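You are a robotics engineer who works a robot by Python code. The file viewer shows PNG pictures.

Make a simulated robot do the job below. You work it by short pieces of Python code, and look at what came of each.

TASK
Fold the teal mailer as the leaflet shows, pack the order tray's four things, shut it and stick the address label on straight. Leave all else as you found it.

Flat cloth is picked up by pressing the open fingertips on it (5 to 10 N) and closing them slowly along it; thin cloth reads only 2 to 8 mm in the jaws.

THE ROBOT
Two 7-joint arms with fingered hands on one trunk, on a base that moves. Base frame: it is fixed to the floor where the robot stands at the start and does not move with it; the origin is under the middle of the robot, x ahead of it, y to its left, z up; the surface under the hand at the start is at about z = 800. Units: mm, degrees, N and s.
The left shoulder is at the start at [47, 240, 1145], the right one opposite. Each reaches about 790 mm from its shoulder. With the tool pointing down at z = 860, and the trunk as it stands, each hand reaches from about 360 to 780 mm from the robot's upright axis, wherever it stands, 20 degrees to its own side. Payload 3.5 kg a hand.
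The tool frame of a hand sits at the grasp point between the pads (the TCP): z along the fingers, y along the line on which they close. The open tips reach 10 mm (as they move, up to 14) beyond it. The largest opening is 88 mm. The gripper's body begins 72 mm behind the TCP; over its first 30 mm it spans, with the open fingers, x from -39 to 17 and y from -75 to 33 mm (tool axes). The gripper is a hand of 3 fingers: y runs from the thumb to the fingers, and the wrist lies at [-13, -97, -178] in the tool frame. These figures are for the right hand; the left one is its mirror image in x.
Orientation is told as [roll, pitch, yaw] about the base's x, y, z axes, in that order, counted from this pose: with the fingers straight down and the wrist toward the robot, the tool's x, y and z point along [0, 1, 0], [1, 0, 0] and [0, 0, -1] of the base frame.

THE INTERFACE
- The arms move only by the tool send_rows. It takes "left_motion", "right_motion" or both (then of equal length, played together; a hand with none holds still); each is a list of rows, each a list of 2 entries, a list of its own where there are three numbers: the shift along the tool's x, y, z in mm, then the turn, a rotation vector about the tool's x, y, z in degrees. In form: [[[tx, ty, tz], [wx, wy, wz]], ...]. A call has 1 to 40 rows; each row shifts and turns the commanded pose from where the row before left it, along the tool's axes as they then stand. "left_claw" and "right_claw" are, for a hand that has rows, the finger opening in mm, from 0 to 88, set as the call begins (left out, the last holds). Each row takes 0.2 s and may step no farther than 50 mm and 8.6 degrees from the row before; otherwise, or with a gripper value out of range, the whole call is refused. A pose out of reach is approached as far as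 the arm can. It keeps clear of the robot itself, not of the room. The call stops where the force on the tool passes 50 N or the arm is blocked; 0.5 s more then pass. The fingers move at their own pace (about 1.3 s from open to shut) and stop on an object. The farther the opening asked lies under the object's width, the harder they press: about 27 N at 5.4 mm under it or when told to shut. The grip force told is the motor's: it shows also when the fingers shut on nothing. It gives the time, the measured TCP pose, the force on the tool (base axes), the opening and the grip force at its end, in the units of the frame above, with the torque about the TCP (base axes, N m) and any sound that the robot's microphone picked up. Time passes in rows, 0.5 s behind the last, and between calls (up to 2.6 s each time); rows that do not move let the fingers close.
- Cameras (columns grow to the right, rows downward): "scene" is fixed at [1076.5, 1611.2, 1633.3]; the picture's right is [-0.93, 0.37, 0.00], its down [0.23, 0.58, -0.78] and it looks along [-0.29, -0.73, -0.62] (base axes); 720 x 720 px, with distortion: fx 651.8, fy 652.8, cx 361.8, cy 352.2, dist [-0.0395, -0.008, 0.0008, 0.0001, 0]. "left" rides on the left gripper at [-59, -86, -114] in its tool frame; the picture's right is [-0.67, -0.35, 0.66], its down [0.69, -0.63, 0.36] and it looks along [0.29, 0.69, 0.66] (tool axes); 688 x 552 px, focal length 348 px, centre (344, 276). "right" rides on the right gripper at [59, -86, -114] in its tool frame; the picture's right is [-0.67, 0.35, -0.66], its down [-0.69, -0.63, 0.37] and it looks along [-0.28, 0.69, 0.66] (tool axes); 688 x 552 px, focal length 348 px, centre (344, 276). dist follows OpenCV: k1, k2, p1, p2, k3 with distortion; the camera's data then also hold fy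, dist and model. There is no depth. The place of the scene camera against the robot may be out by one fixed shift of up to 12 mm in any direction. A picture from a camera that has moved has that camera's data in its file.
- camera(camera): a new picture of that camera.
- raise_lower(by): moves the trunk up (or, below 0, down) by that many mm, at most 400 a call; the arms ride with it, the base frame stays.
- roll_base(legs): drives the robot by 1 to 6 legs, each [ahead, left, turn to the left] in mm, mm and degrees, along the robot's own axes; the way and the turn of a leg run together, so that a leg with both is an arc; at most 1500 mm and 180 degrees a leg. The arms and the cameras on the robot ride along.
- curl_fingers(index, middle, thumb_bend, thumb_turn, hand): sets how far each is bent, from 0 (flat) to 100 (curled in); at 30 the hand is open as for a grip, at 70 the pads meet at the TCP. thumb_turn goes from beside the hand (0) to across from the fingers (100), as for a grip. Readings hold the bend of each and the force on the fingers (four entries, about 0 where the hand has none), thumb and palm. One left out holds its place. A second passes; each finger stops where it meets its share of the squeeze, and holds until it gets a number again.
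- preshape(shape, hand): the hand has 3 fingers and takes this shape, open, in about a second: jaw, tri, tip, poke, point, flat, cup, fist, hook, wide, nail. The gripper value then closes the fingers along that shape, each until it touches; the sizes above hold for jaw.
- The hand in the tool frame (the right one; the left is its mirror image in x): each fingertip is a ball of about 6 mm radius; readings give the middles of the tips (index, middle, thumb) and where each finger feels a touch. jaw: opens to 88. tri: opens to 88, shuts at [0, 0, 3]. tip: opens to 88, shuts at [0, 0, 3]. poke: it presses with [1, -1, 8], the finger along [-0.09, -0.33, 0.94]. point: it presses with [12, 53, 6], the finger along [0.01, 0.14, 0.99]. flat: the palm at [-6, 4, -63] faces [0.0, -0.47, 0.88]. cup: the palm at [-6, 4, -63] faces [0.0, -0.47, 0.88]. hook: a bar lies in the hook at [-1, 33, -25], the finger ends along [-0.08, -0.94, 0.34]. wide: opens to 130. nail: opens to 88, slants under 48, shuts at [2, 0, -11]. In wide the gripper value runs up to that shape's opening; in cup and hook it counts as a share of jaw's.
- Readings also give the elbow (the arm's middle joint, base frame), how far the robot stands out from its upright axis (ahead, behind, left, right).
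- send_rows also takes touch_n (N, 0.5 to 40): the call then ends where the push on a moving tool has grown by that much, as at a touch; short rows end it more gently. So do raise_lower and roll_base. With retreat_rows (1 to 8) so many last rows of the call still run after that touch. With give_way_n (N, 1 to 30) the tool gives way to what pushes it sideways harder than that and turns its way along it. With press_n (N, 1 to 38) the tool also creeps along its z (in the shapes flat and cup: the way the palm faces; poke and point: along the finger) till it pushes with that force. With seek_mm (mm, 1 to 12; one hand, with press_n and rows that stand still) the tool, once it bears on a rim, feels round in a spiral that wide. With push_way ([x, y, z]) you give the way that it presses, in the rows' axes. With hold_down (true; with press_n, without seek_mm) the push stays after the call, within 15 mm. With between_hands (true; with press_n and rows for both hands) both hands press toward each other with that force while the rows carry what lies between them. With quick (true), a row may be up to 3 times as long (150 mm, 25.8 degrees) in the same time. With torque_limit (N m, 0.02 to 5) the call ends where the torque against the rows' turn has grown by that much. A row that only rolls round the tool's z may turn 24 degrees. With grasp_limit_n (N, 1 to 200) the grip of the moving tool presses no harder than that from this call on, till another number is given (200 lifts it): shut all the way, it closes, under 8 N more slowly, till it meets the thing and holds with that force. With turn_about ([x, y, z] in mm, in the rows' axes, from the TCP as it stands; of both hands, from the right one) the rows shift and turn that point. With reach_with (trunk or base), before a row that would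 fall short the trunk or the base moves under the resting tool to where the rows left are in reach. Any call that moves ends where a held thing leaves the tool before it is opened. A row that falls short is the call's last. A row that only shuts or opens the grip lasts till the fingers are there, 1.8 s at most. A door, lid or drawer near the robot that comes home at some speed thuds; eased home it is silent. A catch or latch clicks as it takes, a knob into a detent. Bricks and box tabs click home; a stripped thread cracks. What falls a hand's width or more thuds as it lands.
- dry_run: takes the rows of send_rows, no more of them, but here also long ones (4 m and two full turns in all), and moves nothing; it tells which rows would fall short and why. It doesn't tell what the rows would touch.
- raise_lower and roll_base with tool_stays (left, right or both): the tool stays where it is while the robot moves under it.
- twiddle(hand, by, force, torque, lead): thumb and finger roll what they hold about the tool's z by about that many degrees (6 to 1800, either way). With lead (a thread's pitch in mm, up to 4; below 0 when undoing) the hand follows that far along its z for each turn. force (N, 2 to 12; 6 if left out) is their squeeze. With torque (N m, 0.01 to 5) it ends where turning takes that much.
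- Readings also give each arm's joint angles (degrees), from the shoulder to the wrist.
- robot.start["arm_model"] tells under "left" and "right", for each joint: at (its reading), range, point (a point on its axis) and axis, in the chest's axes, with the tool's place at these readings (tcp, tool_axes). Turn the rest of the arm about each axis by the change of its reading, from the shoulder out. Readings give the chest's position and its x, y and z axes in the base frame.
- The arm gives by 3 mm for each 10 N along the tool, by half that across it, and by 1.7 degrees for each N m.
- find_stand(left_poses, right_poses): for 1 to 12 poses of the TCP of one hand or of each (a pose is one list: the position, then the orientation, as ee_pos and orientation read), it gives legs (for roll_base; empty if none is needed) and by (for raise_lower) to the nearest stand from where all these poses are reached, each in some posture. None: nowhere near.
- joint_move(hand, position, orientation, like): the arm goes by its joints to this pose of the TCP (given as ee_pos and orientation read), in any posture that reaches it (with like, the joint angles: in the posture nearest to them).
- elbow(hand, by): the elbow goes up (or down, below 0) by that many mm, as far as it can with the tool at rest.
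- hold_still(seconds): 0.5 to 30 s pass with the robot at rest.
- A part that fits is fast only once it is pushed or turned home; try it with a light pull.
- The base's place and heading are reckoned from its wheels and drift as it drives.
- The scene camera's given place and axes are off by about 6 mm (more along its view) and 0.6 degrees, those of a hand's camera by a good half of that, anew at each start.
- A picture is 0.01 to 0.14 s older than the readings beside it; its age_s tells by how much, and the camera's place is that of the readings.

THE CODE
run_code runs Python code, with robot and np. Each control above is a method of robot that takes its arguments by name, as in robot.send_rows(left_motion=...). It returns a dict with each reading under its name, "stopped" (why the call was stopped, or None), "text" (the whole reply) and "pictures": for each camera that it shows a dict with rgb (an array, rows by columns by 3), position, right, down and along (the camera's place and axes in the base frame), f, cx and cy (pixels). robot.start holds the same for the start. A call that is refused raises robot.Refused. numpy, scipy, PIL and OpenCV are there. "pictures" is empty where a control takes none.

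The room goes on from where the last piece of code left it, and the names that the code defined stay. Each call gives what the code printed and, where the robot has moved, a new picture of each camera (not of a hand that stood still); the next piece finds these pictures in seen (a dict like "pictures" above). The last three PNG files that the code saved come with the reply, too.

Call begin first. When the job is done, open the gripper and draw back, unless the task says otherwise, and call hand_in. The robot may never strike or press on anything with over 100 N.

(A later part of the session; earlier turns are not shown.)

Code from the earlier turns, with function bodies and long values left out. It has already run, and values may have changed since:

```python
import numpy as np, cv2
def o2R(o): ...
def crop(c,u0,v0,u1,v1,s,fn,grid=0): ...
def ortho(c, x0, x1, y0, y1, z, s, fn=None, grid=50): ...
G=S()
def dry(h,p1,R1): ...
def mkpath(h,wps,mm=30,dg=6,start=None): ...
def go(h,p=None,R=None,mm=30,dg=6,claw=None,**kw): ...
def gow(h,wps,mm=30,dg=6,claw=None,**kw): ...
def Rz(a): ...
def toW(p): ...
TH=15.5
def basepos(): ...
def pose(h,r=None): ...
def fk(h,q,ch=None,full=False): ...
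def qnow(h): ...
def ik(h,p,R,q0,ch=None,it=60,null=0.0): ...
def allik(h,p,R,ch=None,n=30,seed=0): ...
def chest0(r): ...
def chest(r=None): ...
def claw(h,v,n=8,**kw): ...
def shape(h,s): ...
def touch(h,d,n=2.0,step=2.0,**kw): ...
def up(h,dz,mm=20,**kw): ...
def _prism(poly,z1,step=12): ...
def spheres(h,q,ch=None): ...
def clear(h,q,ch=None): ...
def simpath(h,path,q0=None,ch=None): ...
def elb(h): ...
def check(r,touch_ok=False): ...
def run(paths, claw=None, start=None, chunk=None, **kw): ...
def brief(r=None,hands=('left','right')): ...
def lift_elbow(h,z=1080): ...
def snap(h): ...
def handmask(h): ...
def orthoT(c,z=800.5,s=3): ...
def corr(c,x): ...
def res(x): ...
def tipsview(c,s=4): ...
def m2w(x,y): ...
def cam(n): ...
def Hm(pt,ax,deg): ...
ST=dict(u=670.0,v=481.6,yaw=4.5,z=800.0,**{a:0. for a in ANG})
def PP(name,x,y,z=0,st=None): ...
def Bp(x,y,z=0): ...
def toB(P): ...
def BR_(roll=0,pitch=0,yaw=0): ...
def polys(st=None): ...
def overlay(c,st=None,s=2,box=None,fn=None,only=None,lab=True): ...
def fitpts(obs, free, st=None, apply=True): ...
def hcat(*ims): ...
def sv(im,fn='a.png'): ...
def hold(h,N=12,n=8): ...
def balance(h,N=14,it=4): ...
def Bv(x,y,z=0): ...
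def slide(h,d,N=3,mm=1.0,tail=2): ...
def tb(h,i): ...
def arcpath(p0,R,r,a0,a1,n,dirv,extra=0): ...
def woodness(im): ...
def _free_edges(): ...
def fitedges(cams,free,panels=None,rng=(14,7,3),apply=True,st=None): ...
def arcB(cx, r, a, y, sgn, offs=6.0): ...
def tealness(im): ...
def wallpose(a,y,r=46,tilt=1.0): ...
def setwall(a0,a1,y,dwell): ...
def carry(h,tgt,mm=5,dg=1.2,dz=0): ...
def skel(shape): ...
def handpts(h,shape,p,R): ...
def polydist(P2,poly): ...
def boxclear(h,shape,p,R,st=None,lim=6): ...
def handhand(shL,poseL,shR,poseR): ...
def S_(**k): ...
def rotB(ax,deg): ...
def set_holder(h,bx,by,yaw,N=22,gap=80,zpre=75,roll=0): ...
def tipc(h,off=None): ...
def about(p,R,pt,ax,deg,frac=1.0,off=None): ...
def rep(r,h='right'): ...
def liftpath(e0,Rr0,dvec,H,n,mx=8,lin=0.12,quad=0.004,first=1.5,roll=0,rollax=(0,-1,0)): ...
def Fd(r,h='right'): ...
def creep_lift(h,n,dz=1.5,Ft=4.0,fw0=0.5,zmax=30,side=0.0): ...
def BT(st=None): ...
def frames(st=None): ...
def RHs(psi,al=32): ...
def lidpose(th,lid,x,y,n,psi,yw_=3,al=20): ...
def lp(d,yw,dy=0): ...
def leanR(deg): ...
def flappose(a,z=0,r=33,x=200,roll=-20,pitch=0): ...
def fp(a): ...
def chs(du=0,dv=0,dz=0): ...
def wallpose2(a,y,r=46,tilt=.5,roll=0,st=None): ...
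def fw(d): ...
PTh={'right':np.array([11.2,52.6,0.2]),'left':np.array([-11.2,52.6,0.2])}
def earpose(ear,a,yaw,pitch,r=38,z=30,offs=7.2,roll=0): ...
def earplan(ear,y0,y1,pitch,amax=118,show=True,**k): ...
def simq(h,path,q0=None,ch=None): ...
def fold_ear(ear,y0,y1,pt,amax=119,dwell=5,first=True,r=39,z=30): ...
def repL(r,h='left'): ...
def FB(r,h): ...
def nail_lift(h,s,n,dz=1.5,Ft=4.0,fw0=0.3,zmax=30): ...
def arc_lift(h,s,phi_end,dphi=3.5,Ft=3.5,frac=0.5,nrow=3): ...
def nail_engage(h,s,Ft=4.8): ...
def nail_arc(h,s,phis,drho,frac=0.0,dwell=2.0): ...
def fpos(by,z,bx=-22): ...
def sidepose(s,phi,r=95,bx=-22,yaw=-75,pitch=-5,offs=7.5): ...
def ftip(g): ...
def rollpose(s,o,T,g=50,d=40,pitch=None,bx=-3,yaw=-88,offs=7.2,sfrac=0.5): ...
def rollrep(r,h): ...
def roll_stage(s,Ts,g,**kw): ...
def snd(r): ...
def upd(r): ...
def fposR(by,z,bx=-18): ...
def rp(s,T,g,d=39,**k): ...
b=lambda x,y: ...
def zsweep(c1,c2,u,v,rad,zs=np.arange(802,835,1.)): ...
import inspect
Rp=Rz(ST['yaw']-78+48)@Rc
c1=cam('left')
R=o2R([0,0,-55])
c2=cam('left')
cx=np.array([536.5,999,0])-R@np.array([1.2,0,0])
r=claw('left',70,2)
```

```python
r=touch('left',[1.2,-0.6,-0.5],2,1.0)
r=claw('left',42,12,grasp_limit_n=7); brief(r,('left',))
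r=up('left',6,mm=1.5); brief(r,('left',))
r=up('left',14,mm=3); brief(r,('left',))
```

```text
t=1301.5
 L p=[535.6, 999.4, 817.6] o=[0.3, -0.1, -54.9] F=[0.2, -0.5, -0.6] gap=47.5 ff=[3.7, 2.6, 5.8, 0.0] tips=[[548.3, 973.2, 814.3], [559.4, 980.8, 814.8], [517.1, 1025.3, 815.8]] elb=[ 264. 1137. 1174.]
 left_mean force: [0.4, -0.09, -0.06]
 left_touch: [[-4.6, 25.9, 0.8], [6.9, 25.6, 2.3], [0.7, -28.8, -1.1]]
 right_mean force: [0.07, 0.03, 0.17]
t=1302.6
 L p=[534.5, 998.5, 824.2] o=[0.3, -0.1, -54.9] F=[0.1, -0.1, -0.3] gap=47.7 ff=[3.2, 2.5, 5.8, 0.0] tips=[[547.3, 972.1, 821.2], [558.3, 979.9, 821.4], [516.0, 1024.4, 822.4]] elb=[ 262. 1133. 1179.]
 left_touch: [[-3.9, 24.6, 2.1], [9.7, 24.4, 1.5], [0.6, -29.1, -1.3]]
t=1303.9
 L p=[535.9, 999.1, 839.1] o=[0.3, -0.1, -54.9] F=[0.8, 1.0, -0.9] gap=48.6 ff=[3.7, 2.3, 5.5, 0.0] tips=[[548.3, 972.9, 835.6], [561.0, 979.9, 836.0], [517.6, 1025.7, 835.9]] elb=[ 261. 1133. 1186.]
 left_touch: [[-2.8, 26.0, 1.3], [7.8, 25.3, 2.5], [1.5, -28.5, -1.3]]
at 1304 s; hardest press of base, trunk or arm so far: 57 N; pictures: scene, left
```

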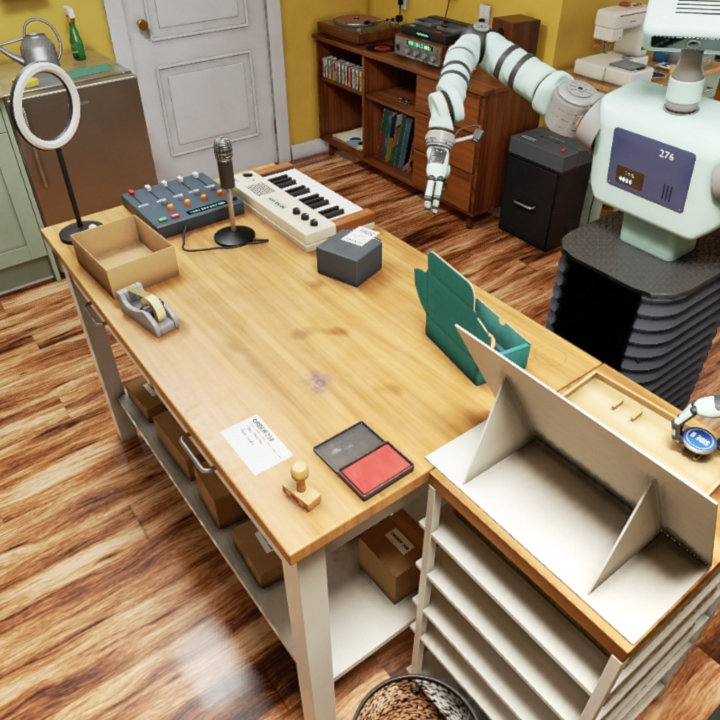

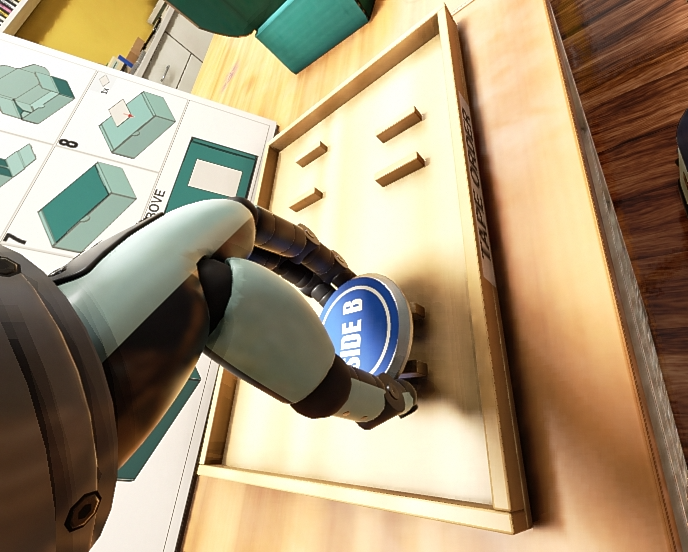

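```python
r=up('left',50,mm=8)
Rp=BR_(0,0,-75)
path=mkpath('left',[(Bp(-50,260,90),Rp),(Bp(-5,100,90),Rp),(Bp(4,-1.5,90),Rp)],16,3)
print(simpath('left',path))
r=run({'left':path}); brief(r,('left',))
r=go('left',Bp(4,-1.5,50),Rp,mm=8); print(toB(pose('left')[0]))
r=touch('left',[0,0,-17],1.5,1.5); brief(r,('left',))
```

```text
{'clear': (129, 'flange', 'leaflet'), 'err': 0.0, 'margin': 21, 'elbow_z': 1134, 'q': array([ 89.,  33., -84.,  78., 120., -50., -17.])}
t=1311.3 STOP stopped in row 9 (left hand): the held thing left the tool; the commanded pose is now the measu
 L p=[637.6, 721.2, 891.4] o=[-0.2, 0.1, -84.3] F=[0.7, -0.4, 0.0] gap=41.4 ff=[0.0, 0.0, 0.0, 0.0] tips=[[635.4, 693.2, 889.9], [649.1, 695.1, 888.0], [634.6, 748.8, 889.6]] elb=[ 440. 1017. 1144.]
 R p=[520.5, 300.7, 999.9] o=[-0.1, -0.1, 35.1] F=[-0.2, -0.1, 0.8] gap=60.5 ff=[0.0, 0.0, 0.0, 0.0] tips=[[547.7, 325.5, 997.5], [555.3, 314.0, 996.9], [490.9, 280.2, 997.1]] elb=[ 213.   83. 1249.]
Traceback (most recent call last):
  File "code192", line 5, in <module>
    r=run({'left':path}); brief(r,('left',))
Abort: stopped in row 9 (left hand): the held thing left the tool; the commanded pose is now the measured one
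at 1311 s; hardest press of base, trunk or arm so far: 57 N; pictures: scene, left
```

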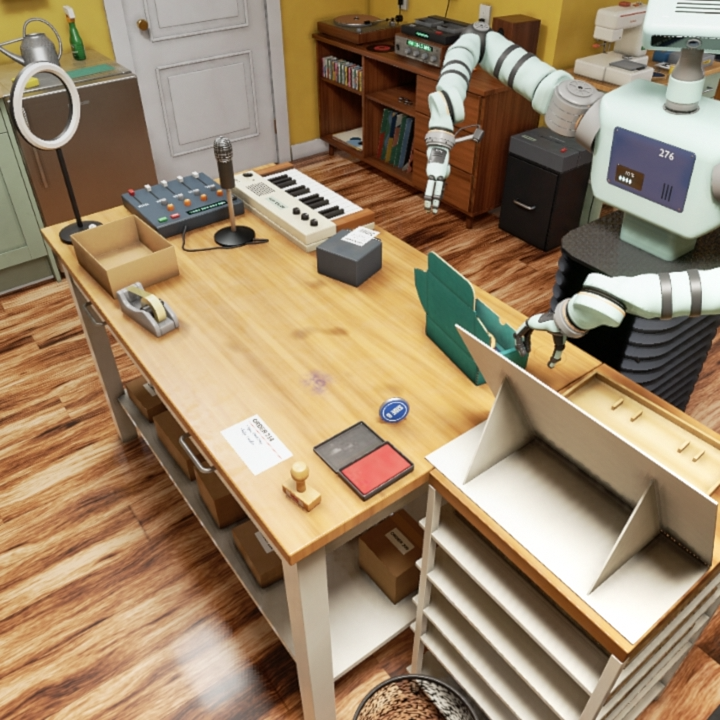

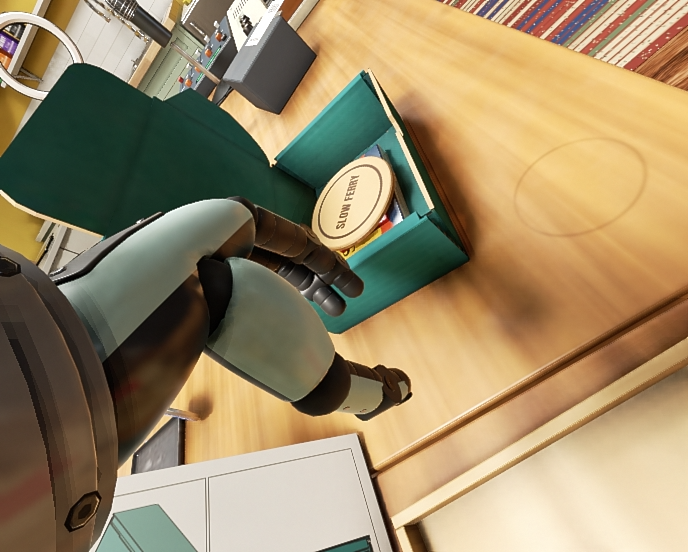

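```python
print(G.snd[-3:] if hasattr(G,'snd') else None)
r=upd(robot.hold_still(seconds=2))
c=cam('scene'); crop(c,280,330,480,530,4,'c1.png')
ortho(c,750,1100,450,800,807,2.5,'o1.png',grid=50)
```

```text
[(966.2, 'heard', 'click, click'), (974.8, 'click, click'), (1058.3, 'click, click')]
at 1314 s; hardest press of base, trunk or arm so far: 57 N; pictures: scene, c1.png, o1.png
```

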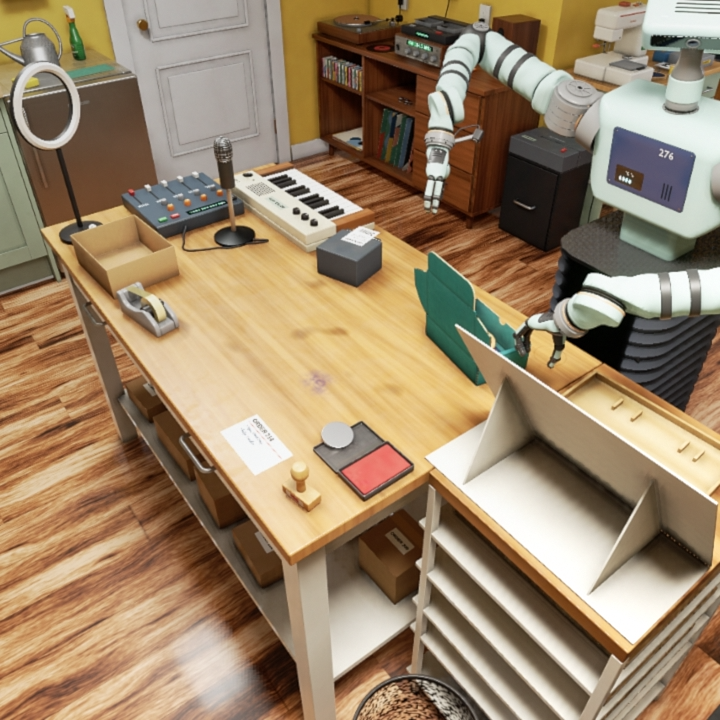

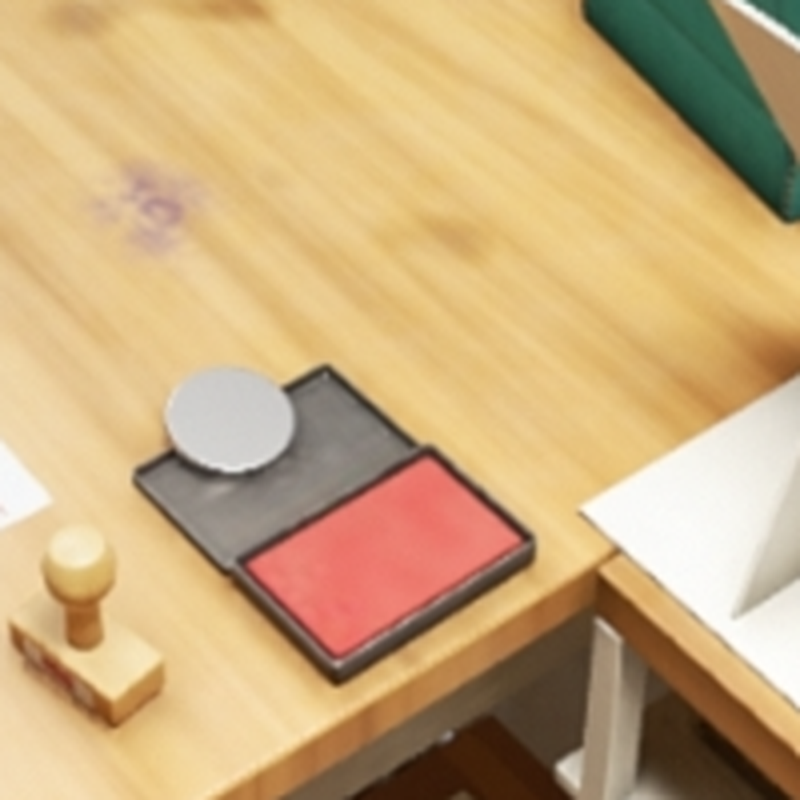

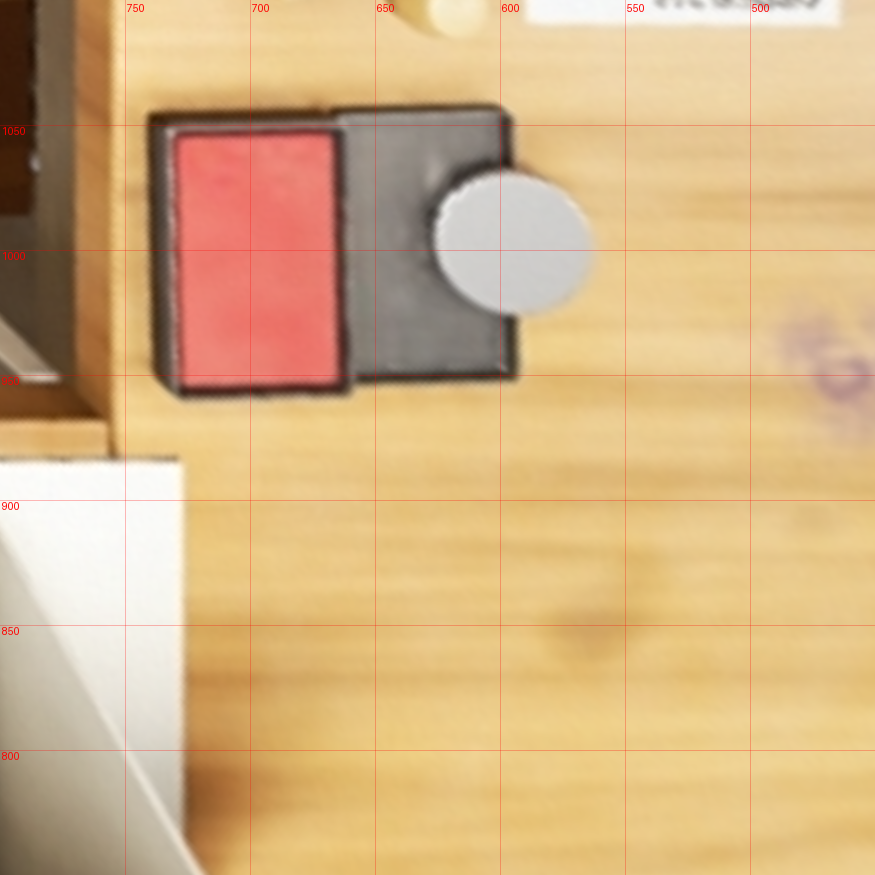

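```python
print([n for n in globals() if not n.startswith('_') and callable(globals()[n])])
print(G.last['chest position'],G.last['chest axes'],G.last['trunk travel left (down, up)'],G.last['stands out'])
print(toW(G.last['chest position']))
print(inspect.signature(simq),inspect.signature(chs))
def W2B(p): return Rz(TH)@np.array(p,float)
def fs(h,p,o):
    pb=W2B(p); r=robot.find_stand(**{h+'_poses':[[*map(float,pb),float(o[0]),float(o[1]),float(o[2]+TH)]]})
    return r['text'] if isinstance(r,dict) else r
for h,o in [('right',[0,0,20]),('right',[0,-20,20]),('right',[0,-40,20]),('left',[0,0,0]),('left',[0,-20,0])]:
    print(h,o,fs(h,[1003,595,812],o))
print(o2R([0,-20,0]).round(2))
```

```text
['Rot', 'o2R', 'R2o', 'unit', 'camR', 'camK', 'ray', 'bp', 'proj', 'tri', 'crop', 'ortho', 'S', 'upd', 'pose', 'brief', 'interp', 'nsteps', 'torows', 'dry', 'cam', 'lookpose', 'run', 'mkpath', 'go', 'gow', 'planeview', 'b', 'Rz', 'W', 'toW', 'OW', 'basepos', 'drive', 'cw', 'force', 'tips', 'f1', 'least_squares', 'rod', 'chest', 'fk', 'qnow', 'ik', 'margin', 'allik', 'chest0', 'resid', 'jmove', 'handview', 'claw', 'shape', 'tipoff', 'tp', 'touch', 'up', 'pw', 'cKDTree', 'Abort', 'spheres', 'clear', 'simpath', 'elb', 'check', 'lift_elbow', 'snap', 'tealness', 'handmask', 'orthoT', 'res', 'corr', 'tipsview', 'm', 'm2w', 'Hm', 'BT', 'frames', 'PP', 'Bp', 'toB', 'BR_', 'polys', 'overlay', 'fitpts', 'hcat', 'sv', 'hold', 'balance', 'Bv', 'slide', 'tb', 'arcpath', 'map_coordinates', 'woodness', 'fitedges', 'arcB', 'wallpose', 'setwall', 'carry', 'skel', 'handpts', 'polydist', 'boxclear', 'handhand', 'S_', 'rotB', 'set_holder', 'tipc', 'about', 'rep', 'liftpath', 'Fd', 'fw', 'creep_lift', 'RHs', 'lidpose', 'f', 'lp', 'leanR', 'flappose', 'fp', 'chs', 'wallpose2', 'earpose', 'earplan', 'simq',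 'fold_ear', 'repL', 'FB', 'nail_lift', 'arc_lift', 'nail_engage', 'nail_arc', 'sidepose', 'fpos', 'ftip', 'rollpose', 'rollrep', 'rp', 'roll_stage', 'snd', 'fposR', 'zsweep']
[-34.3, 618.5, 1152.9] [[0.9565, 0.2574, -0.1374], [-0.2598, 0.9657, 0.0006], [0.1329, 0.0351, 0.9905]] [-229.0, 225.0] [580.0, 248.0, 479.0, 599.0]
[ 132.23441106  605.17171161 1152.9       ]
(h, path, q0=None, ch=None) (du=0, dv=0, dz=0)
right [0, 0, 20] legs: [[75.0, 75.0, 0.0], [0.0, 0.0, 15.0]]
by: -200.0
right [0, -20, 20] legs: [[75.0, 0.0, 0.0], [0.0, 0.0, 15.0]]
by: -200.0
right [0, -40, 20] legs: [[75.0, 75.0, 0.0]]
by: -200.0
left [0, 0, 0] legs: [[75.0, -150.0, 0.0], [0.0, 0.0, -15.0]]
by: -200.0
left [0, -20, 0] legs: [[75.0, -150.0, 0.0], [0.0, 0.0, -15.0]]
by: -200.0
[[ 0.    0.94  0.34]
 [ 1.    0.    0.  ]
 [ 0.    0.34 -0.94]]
at 1314 s; hardest press of base, trunk or arm so far: 57 N; pictures: scene
```

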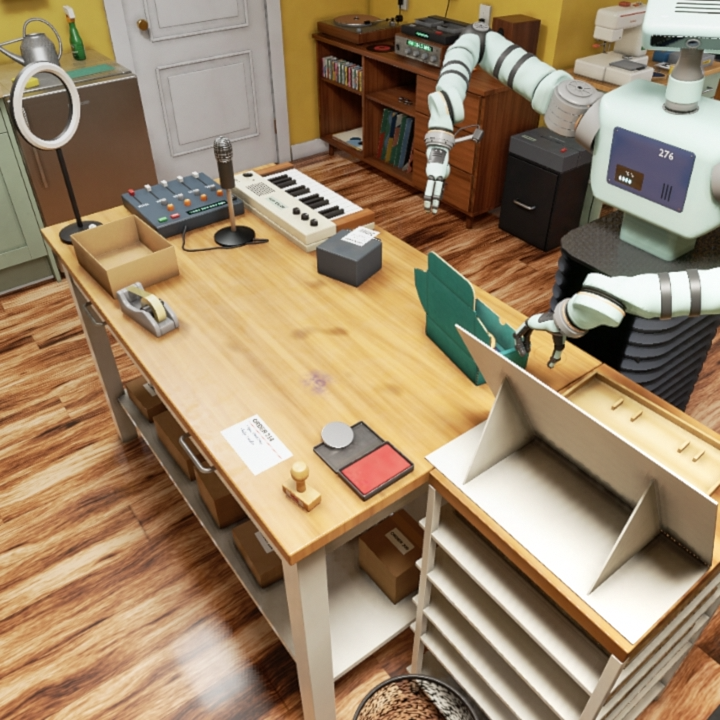

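```python
r=gow('left',[(np.array([600,760,960.]),pose('left')[1]),(np.array([540,800,1100.]),o2R([0,-10,-30]))],mm=30)
r=go('right',np.array([540,330,1100.]),o2R([0,-10,30]),mm=30)
print(elb('left'),elb('right'))
TR=[]
def trec():
    c=toW(G.last['chest position']); ax=np.array(G.last['chest axes'])
    tilt=np.degrees(np.arcsin(-ax[0][2])); b=basepos()
    TR.append((G.last['trunk travel left (down, up)'],(c-[b[0],b[1],0]).round(1),round(tilt,1))); print(TR[-1],G.last['stands out'],elb('left'),elb('right'),pose('left')[0].round(),pose('right')[0].round())
trec()
for k in range(3):
    r=upd(robot.raise_lower(by=-50,tool_stays='both')); print(r['stopped']); trec()
    if min(elb('left')[2],elb('right')[2])<960: break
```

```text
[ 279. 1109. 1269.] [ 205.   88. 1261.]
([-229.0, 225.0], array([   9.4,    1.8, 1152.5]), np.float64(7.8)) [479.0, 248.0, 578.0, 596.0] [ 279. 1109. 1269.] [ 205.   88. 1261.] [ 539.  800. 1098.] [ 539.  330. 1100.]
None
([-179.0, 275.0], array([2.8200e+01, 1.0000e+00, 1.0993e+03]), np.float64(11.6)) [479.0, 248.0, 577.0, 595.0] [ 280. 1111. 1223.] [ 208.   86. 1209.] [ 539.  799. 1097.] [ 540.  330. 1102.]
None
([-129.0, 325.0], array([  51.8,    2.2, 1044.3]), np.float64(16.0)) [479.0, 248.0, 573.0, 593.0] [ 300. 1114. 1170.] [ 230.   88. 1150.] [ 540.  799. 1098.] [ 539.  330. 1101.]
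None
([-79.0, 375.0], array([7.760e+01, 9.000e-01, 9.854e+02]), np.float64(21.1)) [478.0, 248.0, 563.0, 588.0] [ 334. 1105. 1116.] [ 274.   90. 1091.] [ 538.  798. 1099.] [ 539.  331. 1102.]
at 1324 s; hardest press of base, trunk or arm so far: 57 N; pictures: scene, right, left
```

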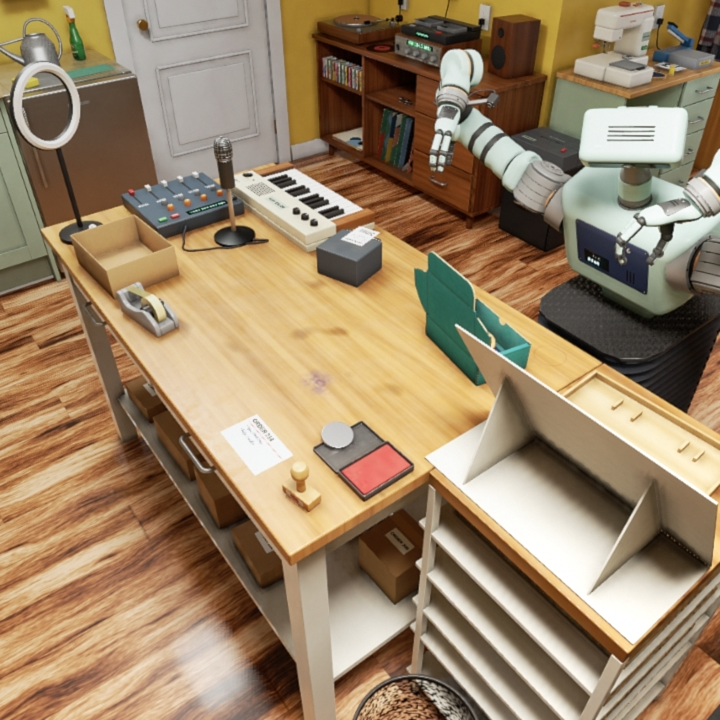

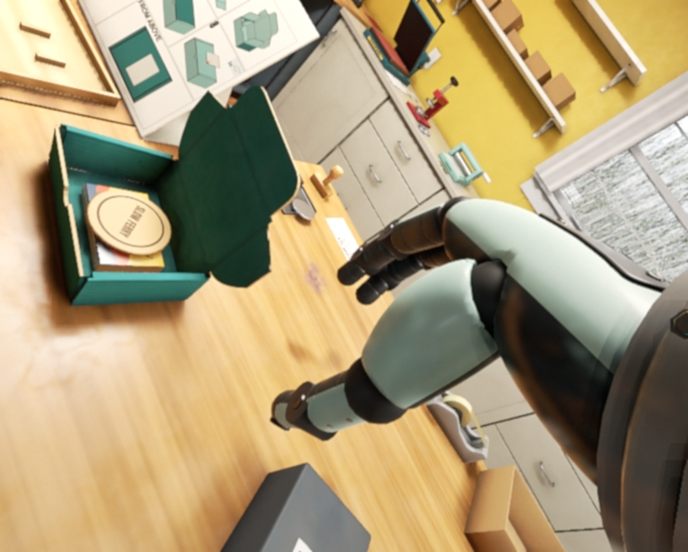

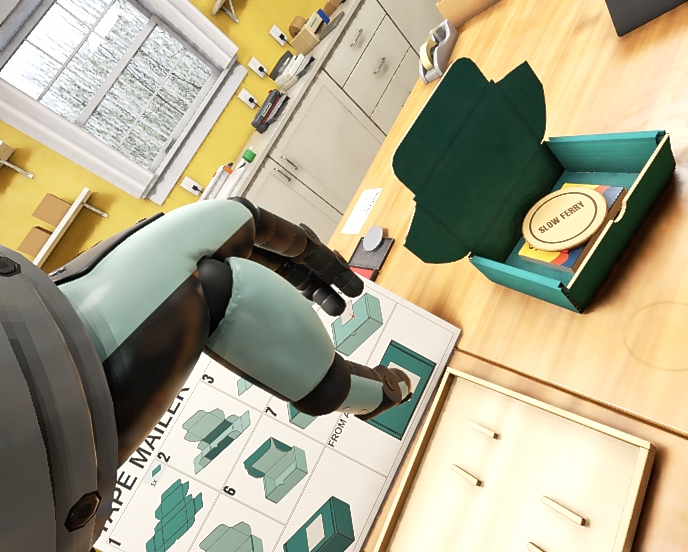

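```python
r=upd(robot.raise_lower(by=150,tool_stays='both')); trec()
Rb=BR_(0,0,88)
for z in (90,70,50): print(boxclear('right','jaw30',Bp(-10,-90.5,z),Rb,ST,6))
path=mkpath('right',[(Bp(-30,-130,150),Rb),(Bp(-10,-90.5,85),Rb)],30,6)
print(simpath('right',path))
r=run({'right':path},claw={'right':32}); brief(r,('right',))
c=cam('right'); overlay(c,ST,2,None,'ov.png')
```

```text
([-229.0, 225.0], array([  11.9,    1.5, 1150.8]), np.float64(8.1)) [480.0, 248.0, 577.0, 596.0] [ 275. 1114. 1267.] [ 202.   85. 1258.] [ 539.  799. 1097.] [ 541.  331. 1100.]



{'clear': (148, 'palm', 'table'), 'err': 0.0, 'margin': 12, 'elbow_z': 1159, 'q': array([ 83.,  63., -87., 100., 124., -45., -27.])}
t=1330.7
 R p=[609.5, 474.7, 886.2] o=[0.1, -0.2, 78.8] F=[-0.2, 0.1, -0.5] gap=31.2 ff=[0.0, 0.1, 0.0, 0.0] tips=[[608.7, 497.7, 881.8], [623.1, 494.3, 882.9], [604.8, 451.8, 883.7]] elb=[ 415.  174. 1155.]
at 1331 s; hardest press of base, trunk or arm so far: 57 N; pictures: scene, right, ov.png
```

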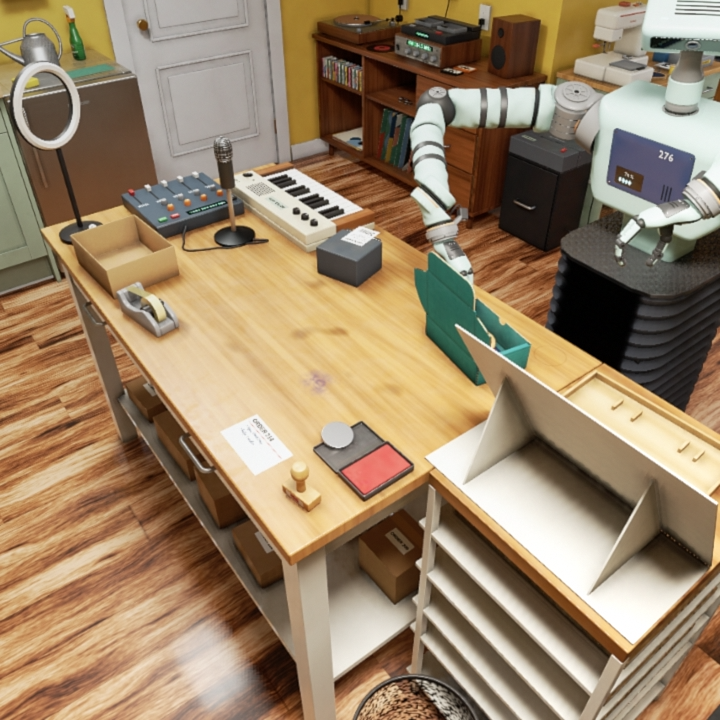

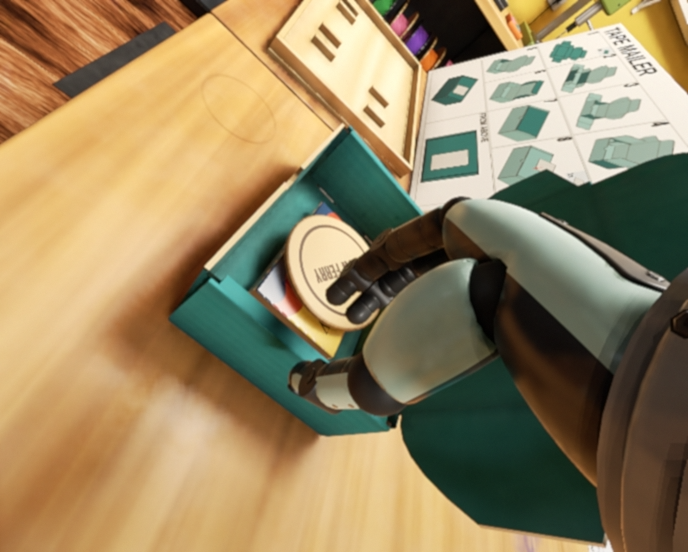

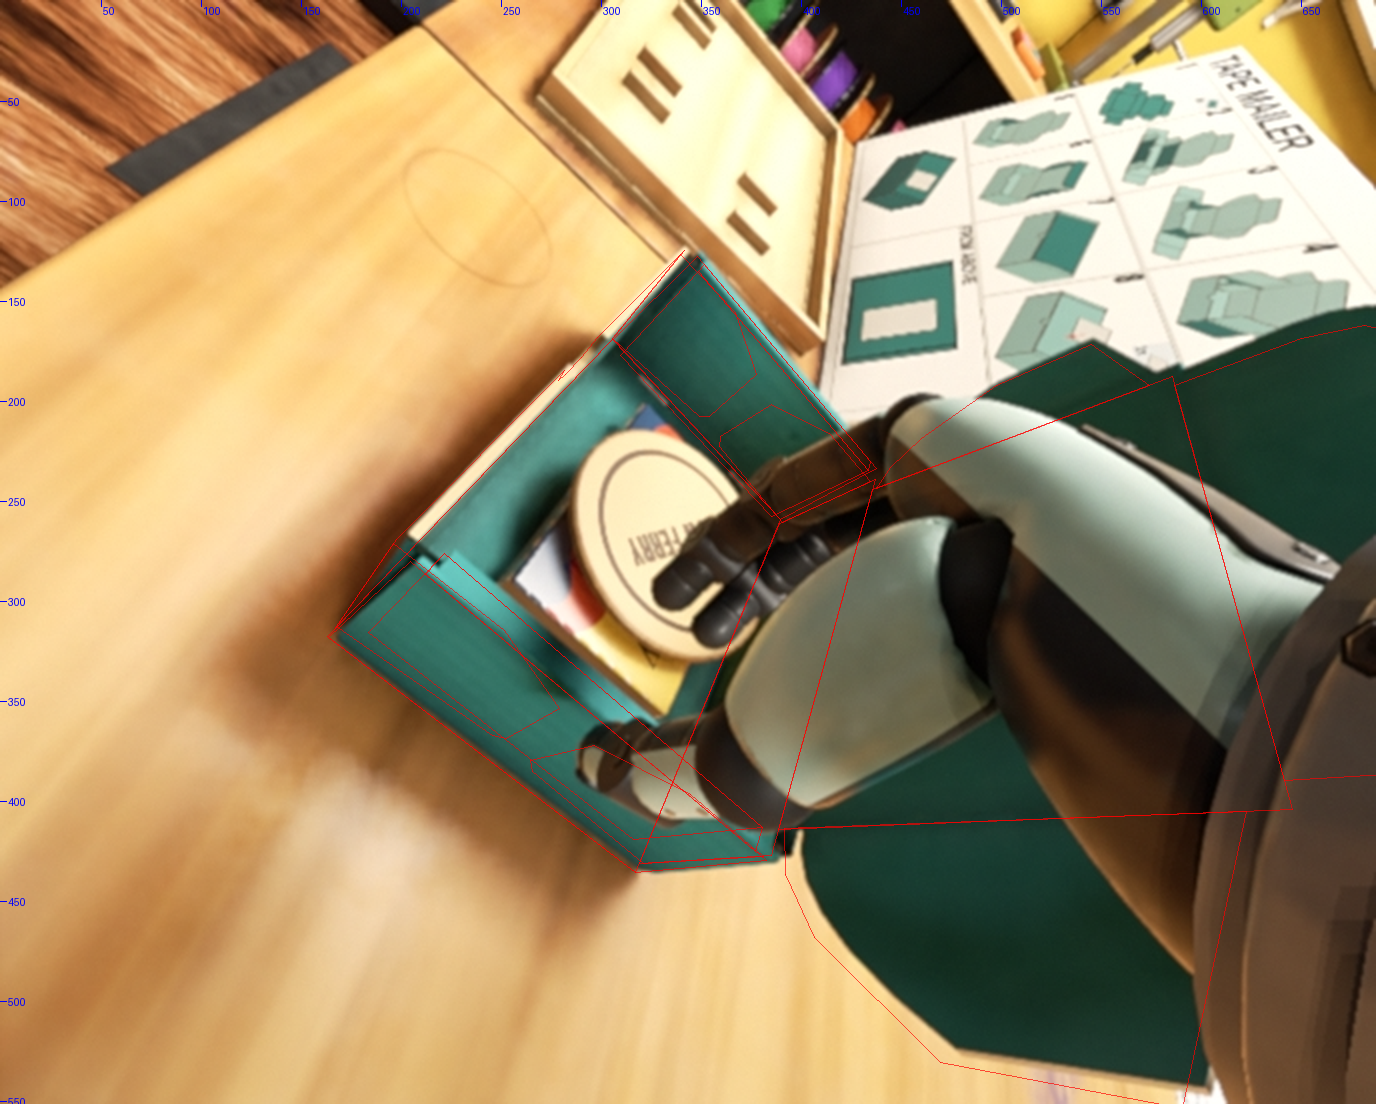

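```python
r=go('right',Bp(-10,-90.5,47),Rb,mm=6,touch_n=2); brief(r,('right',))
r=claw('right',0,10,grasp_limit_n=5); brief(r,('right',))
p,R=pose('right')
tgt=np.array([610,332,p[2]+0.5])
r=go('right',tgt,Rz(9)@R,mm=8,dg=1); brief(r,('right',))
r=claw('right',34,5)
r=up('right',60,mm=12); brief(r,('right',))
ST.update(u=620,v=422,yaw=0)
c=cam('right'); overlay(c,ST,2,None,'ov.png')
```

```text
t=1332.5
 R p=[611.5, 476.4, 846.2] o=[0.0, -0.2, 78.8] F=[0.4, 0.7, -0.1] gap=31.2 ff=[0.1, 0.1, 0.0, 0.0] tips=[[610.6, 499.4, 841.8], [625.0, 496.1, 842.9], [606.7, 453.5, 843.7]] elb=[ 424.  179. 1138.]
t=1335.5
 R p=[611.0, 476.7, 846.1] o=[0.0, -0.2, 78.8] F=[-0.7, -0.2, 0.7] gap=4.4 ff=[4.9, 0.9, 5.3, 0.0] tips=[[606.6, 482.4, 842.3], [621.3, 481.8, 843.2], [608.9, 464.4, 843.4]] elb=[ 424.  179. 1138.]
 left_mean force: [-0.05, 0.05, 0.04]
 right_mean force: [-0.33, 0.5, 0.4]
 right_touch: [[4.4, 2.1, 4.1], [-10.0, 2.0, 2.8], [-1.1, -8.4, 2.2]]
t=1340.1
 R p=[607.3, 328.6, 848.5] o=[0.0, -0.1, 87.6] F=[-0.3, 0.8, -0.7] gap=3.9 ff=[4.1, 1.2, 5.2, 0.0] tips=[[602.1, 333.5, 844.7], [616.7, 335.1, 845.6], [606.8, 316.3, 845.8]] elb=[ 364.  127. 1133.]
 right_touch: [[5.3, 0.8, 3.4], [-9.8, 1.9, 2.8], [-0.4, -8.0, 2.7]]
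t=1343.8
 R p=[608.6, 332.3, 908.4] o=[-0.1, -0.0, 87.6] F=[-0.2, 0.1, 0.5] gap=33.8 ff=[0.1, 0.0, 0.1, 0.0] tips=[[604.3, 355.4, 904.6], [619.8, 354.7, 906.2], [607.2, 308.0, 906.2]] elb=[ 358.  120. 1165.]
at 1344 s; hardest press of base, trunk or arm so far: 57 N; pictures: scene, right, ov.png
```

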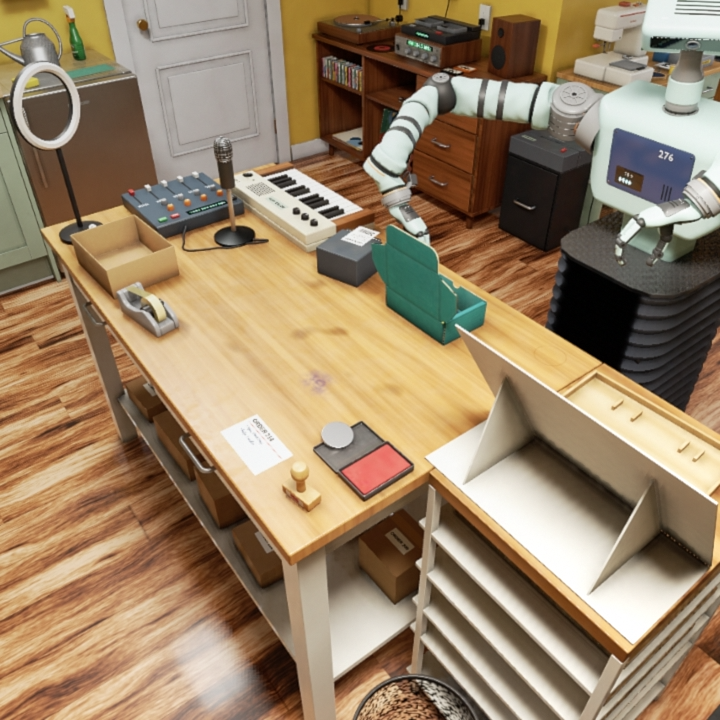

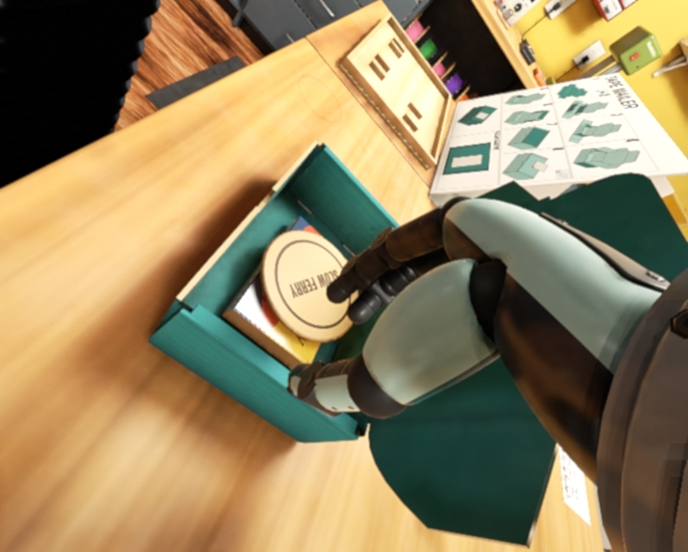

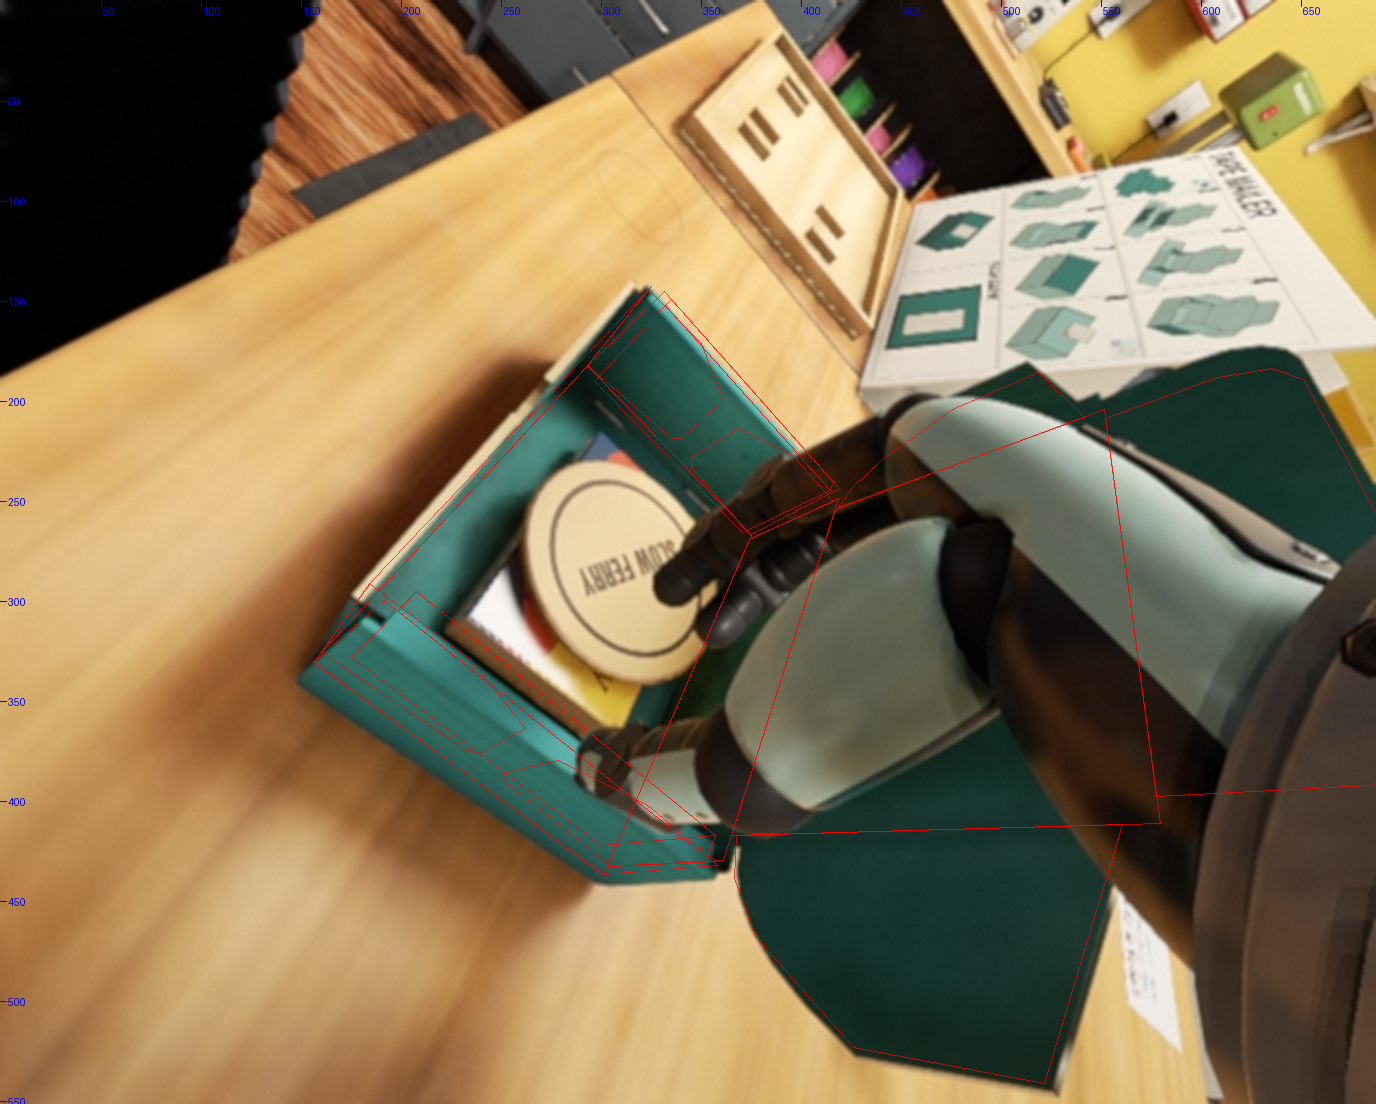

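```python
res_=fitpts([(c,'base',-60.5,-94,149,341),(c,'base',60.5,-94,301,441)],['u','v','yaw']) if False else None
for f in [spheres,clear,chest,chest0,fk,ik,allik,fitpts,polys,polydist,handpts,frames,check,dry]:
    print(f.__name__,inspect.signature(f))
print(chs()); print(chest())
sp=spheres('left',qnow('left'),chest()) if len(inspect.signature(spheres).parameters)>=3 else None
print(sp)
print(list(frames(ST).keys()) if isinstance(frames(ST),dict) else type(frames(ST)))
P=polys(ST); print(type(P), list(P.keys()) if isinstance(P,dict) else P[0])
```

```text
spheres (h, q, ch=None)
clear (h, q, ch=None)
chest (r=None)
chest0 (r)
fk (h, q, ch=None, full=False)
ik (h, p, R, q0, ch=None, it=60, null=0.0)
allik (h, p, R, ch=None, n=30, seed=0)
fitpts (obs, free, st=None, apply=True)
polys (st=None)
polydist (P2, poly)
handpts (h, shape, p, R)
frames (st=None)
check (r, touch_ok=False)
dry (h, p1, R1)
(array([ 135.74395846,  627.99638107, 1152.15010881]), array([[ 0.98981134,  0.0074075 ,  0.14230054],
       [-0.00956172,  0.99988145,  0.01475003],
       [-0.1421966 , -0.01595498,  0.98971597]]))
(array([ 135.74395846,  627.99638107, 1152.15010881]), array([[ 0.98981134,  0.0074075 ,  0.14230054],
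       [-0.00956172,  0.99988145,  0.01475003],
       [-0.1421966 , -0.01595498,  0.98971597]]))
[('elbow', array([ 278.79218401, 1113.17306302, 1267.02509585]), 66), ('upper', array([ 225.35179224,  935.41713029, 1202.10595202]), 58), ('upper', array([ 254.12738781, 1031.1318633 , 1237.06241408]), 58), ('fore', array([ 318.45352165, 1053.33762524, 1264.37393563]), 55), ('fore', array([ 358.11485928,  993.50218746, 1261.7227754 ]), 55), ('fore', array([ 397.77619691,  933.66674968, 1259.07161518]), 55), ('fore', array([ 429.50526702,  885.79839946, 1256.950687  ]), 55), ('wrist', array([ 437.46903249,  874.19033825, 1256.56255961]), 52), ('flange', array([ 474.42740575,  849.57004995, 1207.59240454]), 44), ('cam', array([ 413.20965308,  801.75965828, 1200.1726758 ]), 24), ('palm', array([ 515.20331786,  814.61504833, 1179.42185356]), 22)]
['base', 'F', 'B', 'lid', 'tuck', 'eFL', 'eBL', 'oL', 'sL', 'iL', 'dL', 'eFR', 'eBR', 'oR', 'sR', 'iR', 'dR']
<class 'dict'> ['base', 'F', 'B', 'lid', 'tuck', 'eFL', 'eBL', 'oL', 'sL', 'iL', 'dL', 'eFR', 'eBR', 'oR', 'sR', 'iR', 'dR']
at 1344 s; hardest press of base, trunk or arm so far: 57 N; pictures: none, as the robot has not moved
```

```python
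print(basepos(), G.last['chest position'])
ST.update(u=615.5,v=418,yaw=2.5)
def boxcloud(st=None,step=8):
    st=st or ST; pts=[]
    from matplotlib.path import Path as MP
    for k,poly in polys(st).items(): pass
print(polys(ST)['dL'])
def Ry(a):
    a=np.radians(a); return np.array([[np.cos(a),0,np.sin(a)],[0,1,0],[-np.sin(a),0,np.cos(a)]])
def chm(u,v,d):
    D=[0,50,100,150,200,229]; x=np.interp(d,D,[10,28,52,78,107,125]); z=np.interp(d,D,[1152,1099,1044,985,923,885]); t=np.interp(d,D,[7.9,11.6,16,21.1,27,30.5])
    return (np.array([u+x,v+1.5,z]),Ry(t))
print(fk('left',qnow('left'),chm(120,604,0),full=True))
```

```text
[ 1.19848066e+02  6.04663329e+02 -3.00000000e-01] [-34.2, 620.7, 1150.4]
[[675.55198683 503.40071343 858.9078145 ]
 [675.49543583 516.91110561 863.37615928]
 [676.38514208 532.36462238 876.48330399]
 [679.44497844 553.2179383  909.74764851]
 [684.03467987 553.41832899 948.27471023]
 [688.11452012 503.94920548 964.36075146]]
(array([ 534.26707055,  781.25253617, 1102.98483213]), array([[ 0.49267863,  0.85554574,  0.15908886],
       [ 0.87001246, -0.48817317, -0.06903105],
       [ 0.01860369,  0.17241941, -0.98484793]]), array([[ 166.926579  ,  757.9       , 1148.18846964],
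       [ 189.17262477,  817.37433216, 1170.66728772],
       [ 204.95283626,  901.40014989, 1199.96091979],
       [ 268.85925434, 1089.80446108, 1275.2871785 ],
       [ 336.33029973, 1021.73025617, 1278.67253833],
       [ 429.33801094,  851.8461008 , 1261.65697458],
       [ 464.63558052,  832.63796862, 1224.05618684]]), array([[-0.03988132, -0.94991146, -0.30996403],
       [-0.14549753, -0.30140072,  0.94233119],
       [-0.17519675, -0.92958169, -0.32432081],
       [ 0.30910591,  0.26084456, -0.91455653],
       [-0.47816598,  0.87388653,  0.0876335 ],
       [-0.97478483,  0.06046129, -0.21479983],
       [-0.64192004,  0.34886425,  0.68281212]]))
at 1344 s; hardest press of base, trunk or arm so far: 57 N; pictures: none, as the robot has not moved
```

```python
def boxcloud(st=None,step=8):
    st=st or ST; pts=[]
    for k,poly in polys(st).items():
        poly=np.array(poly); c0=poly.mean(0)
        for i in range(len(poly)):
            a,b_=poly[i],poly[(i+1)%len(poly)]
            n=max(2,int(np.linalg.norm(b_-a)/step)+1)
            for t in np.linspace(0,1,n):
                e=a+(b_-a)*t
                for s in (1,0.75,0.5,0.25): pts.append(c0+(e-c0)*s)
    return np.array(pts)
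def armbox(h,q,ch=None,st=None,cl=None):
    cl=boxcloud(st) if cl is None else cl
    return min((round(float(np.linalg.norm(cl-p,axis=1).min()-r)),n) for n,p,r in spheres(h,q,ch))
cl=boxcloud()
print(PTh)
for bv in (380,400,420):
  for d in (80,110):
    ch=chm(175,bv,d)
    for P,o in [([900,620,930],[0,-25,0]),([1003,640,812],[0,-22,0]),([1003,550,808],[0,-22,0]),([850,610,808],[0,-10,0])]:
        R=o2R(o); p=np.array(P)-R@PTh['left']
        out=ik('left',p,R,qnow('left'),ch,it=200)
        q=out[0] if isinstance(out,tuple) else out
        print(bv,d,P,np.round(out[1:],1) if isinstance(out,tuple) else '',q.round(),clear('left',q,ch),armbox('left',q,ch,cl=cl),spheres('left',q,ch)[0][1].round())
```

```text
{'right': array([11.2, 52.6,  0.2]), 'left': array([-11.2,  52.6,   0.2])}
380 80 [900, 620, 930] [0. 0.] [ 89.  75. -82. 101.  42. -51.  97.] (66, 'palm', 'leaflet') (24, 'cam') [ 476.  822. 1101.]
380 80 [1003, 640, 812] [0. 0.] [ 83.  50. -84.  56.  43. -26.  76.] (-5, 'fore', 'leaflet') (83, 'fore') [ 539.  739. 1022.]
380 80 [1003, 550, 808] [0. 0.] [ 85.  42. -83.  57.  38. -37.  87.] (32, 'palm', 'pad') (19, 'fore') [ 556.  697. 1013.]
380 80 [850, 610, 808] [0. 0.] [ 85.  71. -88. 103.  49. -53.  96.] (58, 'palm', 'table') (-11, 'cam') [ 484.  817. 1075.]
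380 110 [900, 620, 930] [0. 0.] [ 95.  80. -81. 106.  49. -55.  94.] (66, 'palm', 'leaflet') (24, 'cam') [ 478.  830. 1084.]
380 110 [1003, 640, 812] [0. 0.] [ 87.  58. -82.  67.  45. -32.  77.] (-6, 'fore', 'leaflet') (89, 'fore') [ 543.  763. 1008.]
380 110 [1003, 550, 808] [0. 0.] [ 90.  49. -82.  68.  41. -44.  88.] (32, 'palm', 'pad') (26, 'fore') [ 565.  721. 1000.]
380 110 [850, 610, 808] [0. 0.] [ 90.  77. -86. 109.  54. -57.  95.] (58, 'palm', 'table') (-11, 'cam') [ 486.  827. 1060.]
400 80 [900, 620, 930] [0. 0.] [ 90.  72. -82. 102.  43. -55.  99.] (66, 'palm', 'leaflet') (24, 'cam') [ 485.  833. 1099.]
400 80 [1003, 640, 812] [0. 0.] [ 83.  49. -83.  57.  41. -29.  79.] (-5, 'fore', 'leaflet') (86, 'fore') [ 543.  752. 1020.]
400 80 [1003, 550, 808] [0. 0.] [ 86.  39. -83.  57.  38. -39.  88.] (32, 'palm', 'pad') (21, 'fore') [ 560.  705. 1012.]
400 80 [850, 610, 808] [0. 0.] [ 85.  69. -88. 103.  49. -56.  99.] (58, 'palm', 'table') (-11, 'cam') [ 493.  827. 1072.]
400 110 [900, 620, 930] [0. 0.] [ 96.  77. -81. 107.  49. -58.  97.] (66, 'palm', 'leaflet') (24, 'cam') [ 488.  842. 1082.]
400 110 [1003, 640, 812] [0. 0.] [ 88.  56. -81.  68.  44. -35.  80.] (-7, 'fore', 'leaflet') (93, 'fore') [ 547.  776. 1006.]
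400 110 [1003, 550, 808] [0. 0.] [ 91.  46. -82.  67.  41. -46.  90.] (32, 'palm', 'pad') (28, 'fore') [570. 730. 998.]
400 110 [850, 610, 808] [0. 0.] [ 91.  74. -86. 109.  55. -60.  98.] (58, 'palm', 'table') (-11, 'cam') [ 496.  838. 1057.]
420 80 [900, 620, 930] [0. 0.] [ 91.  70. -82. 102.  43. -58. 101.] (66, 'palm', 'leaflet') (24, 'cam') [ 495.  844. 1098.]
420 80 [1003, 640, 812] [0. 0.] [ 84.  47. -83.  58.  40. -31.  81.] (-6, 'fore', 'leaflet') (90, 'fore') [ 546.  763. 1019.]
420 80 [1003, 550, 808] [0. 0.] [ 87.  37. -84.  56.  38. -41.  90.] (32, 'palm', 'pad') (23, 'fore') [ 564.  712. 1011.]
420 80 [850, 610, 808] [0. 0.] [ 86.  66. -88. 103.  50. -59. 101.] (58, 'palm', 'table') (-11, 'cam') [ 503.  837. 1069.]
420 110 [900, 620, 930] [0. 0.] [ 97.  74. -81. 107.  49. -61.  99.] (66, 'palm', 'leaflet') (24, 'cam') [ 499.  852. 1081.]
420 110 [1003, 640, 812] [0. 0.] [ 88.  54. -81.  68.  43. -38.  83.] (-7, 'fore', 'leaflet') (96, 'fore') [ 552.  787. 1005.]
420 110 [1003, 550, 808] [0. 0.] [ 91.  44. -82.  67.  42. -48.  92.] (32, 'palm', 'pad') (30, 'fore') [575. 737. 997.]
420 110 [850, 610, 808] [0.1 0. ] [ 92.  71. -86. 109.  55. -63. 101.] (58, 'palm', 'table') (-11, 'cam') [ 507.  848. 1055.]
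at 1344 s; hardest press of base, trunk or arm so far: 57 N; pictures: none, as the robot has not moved
```

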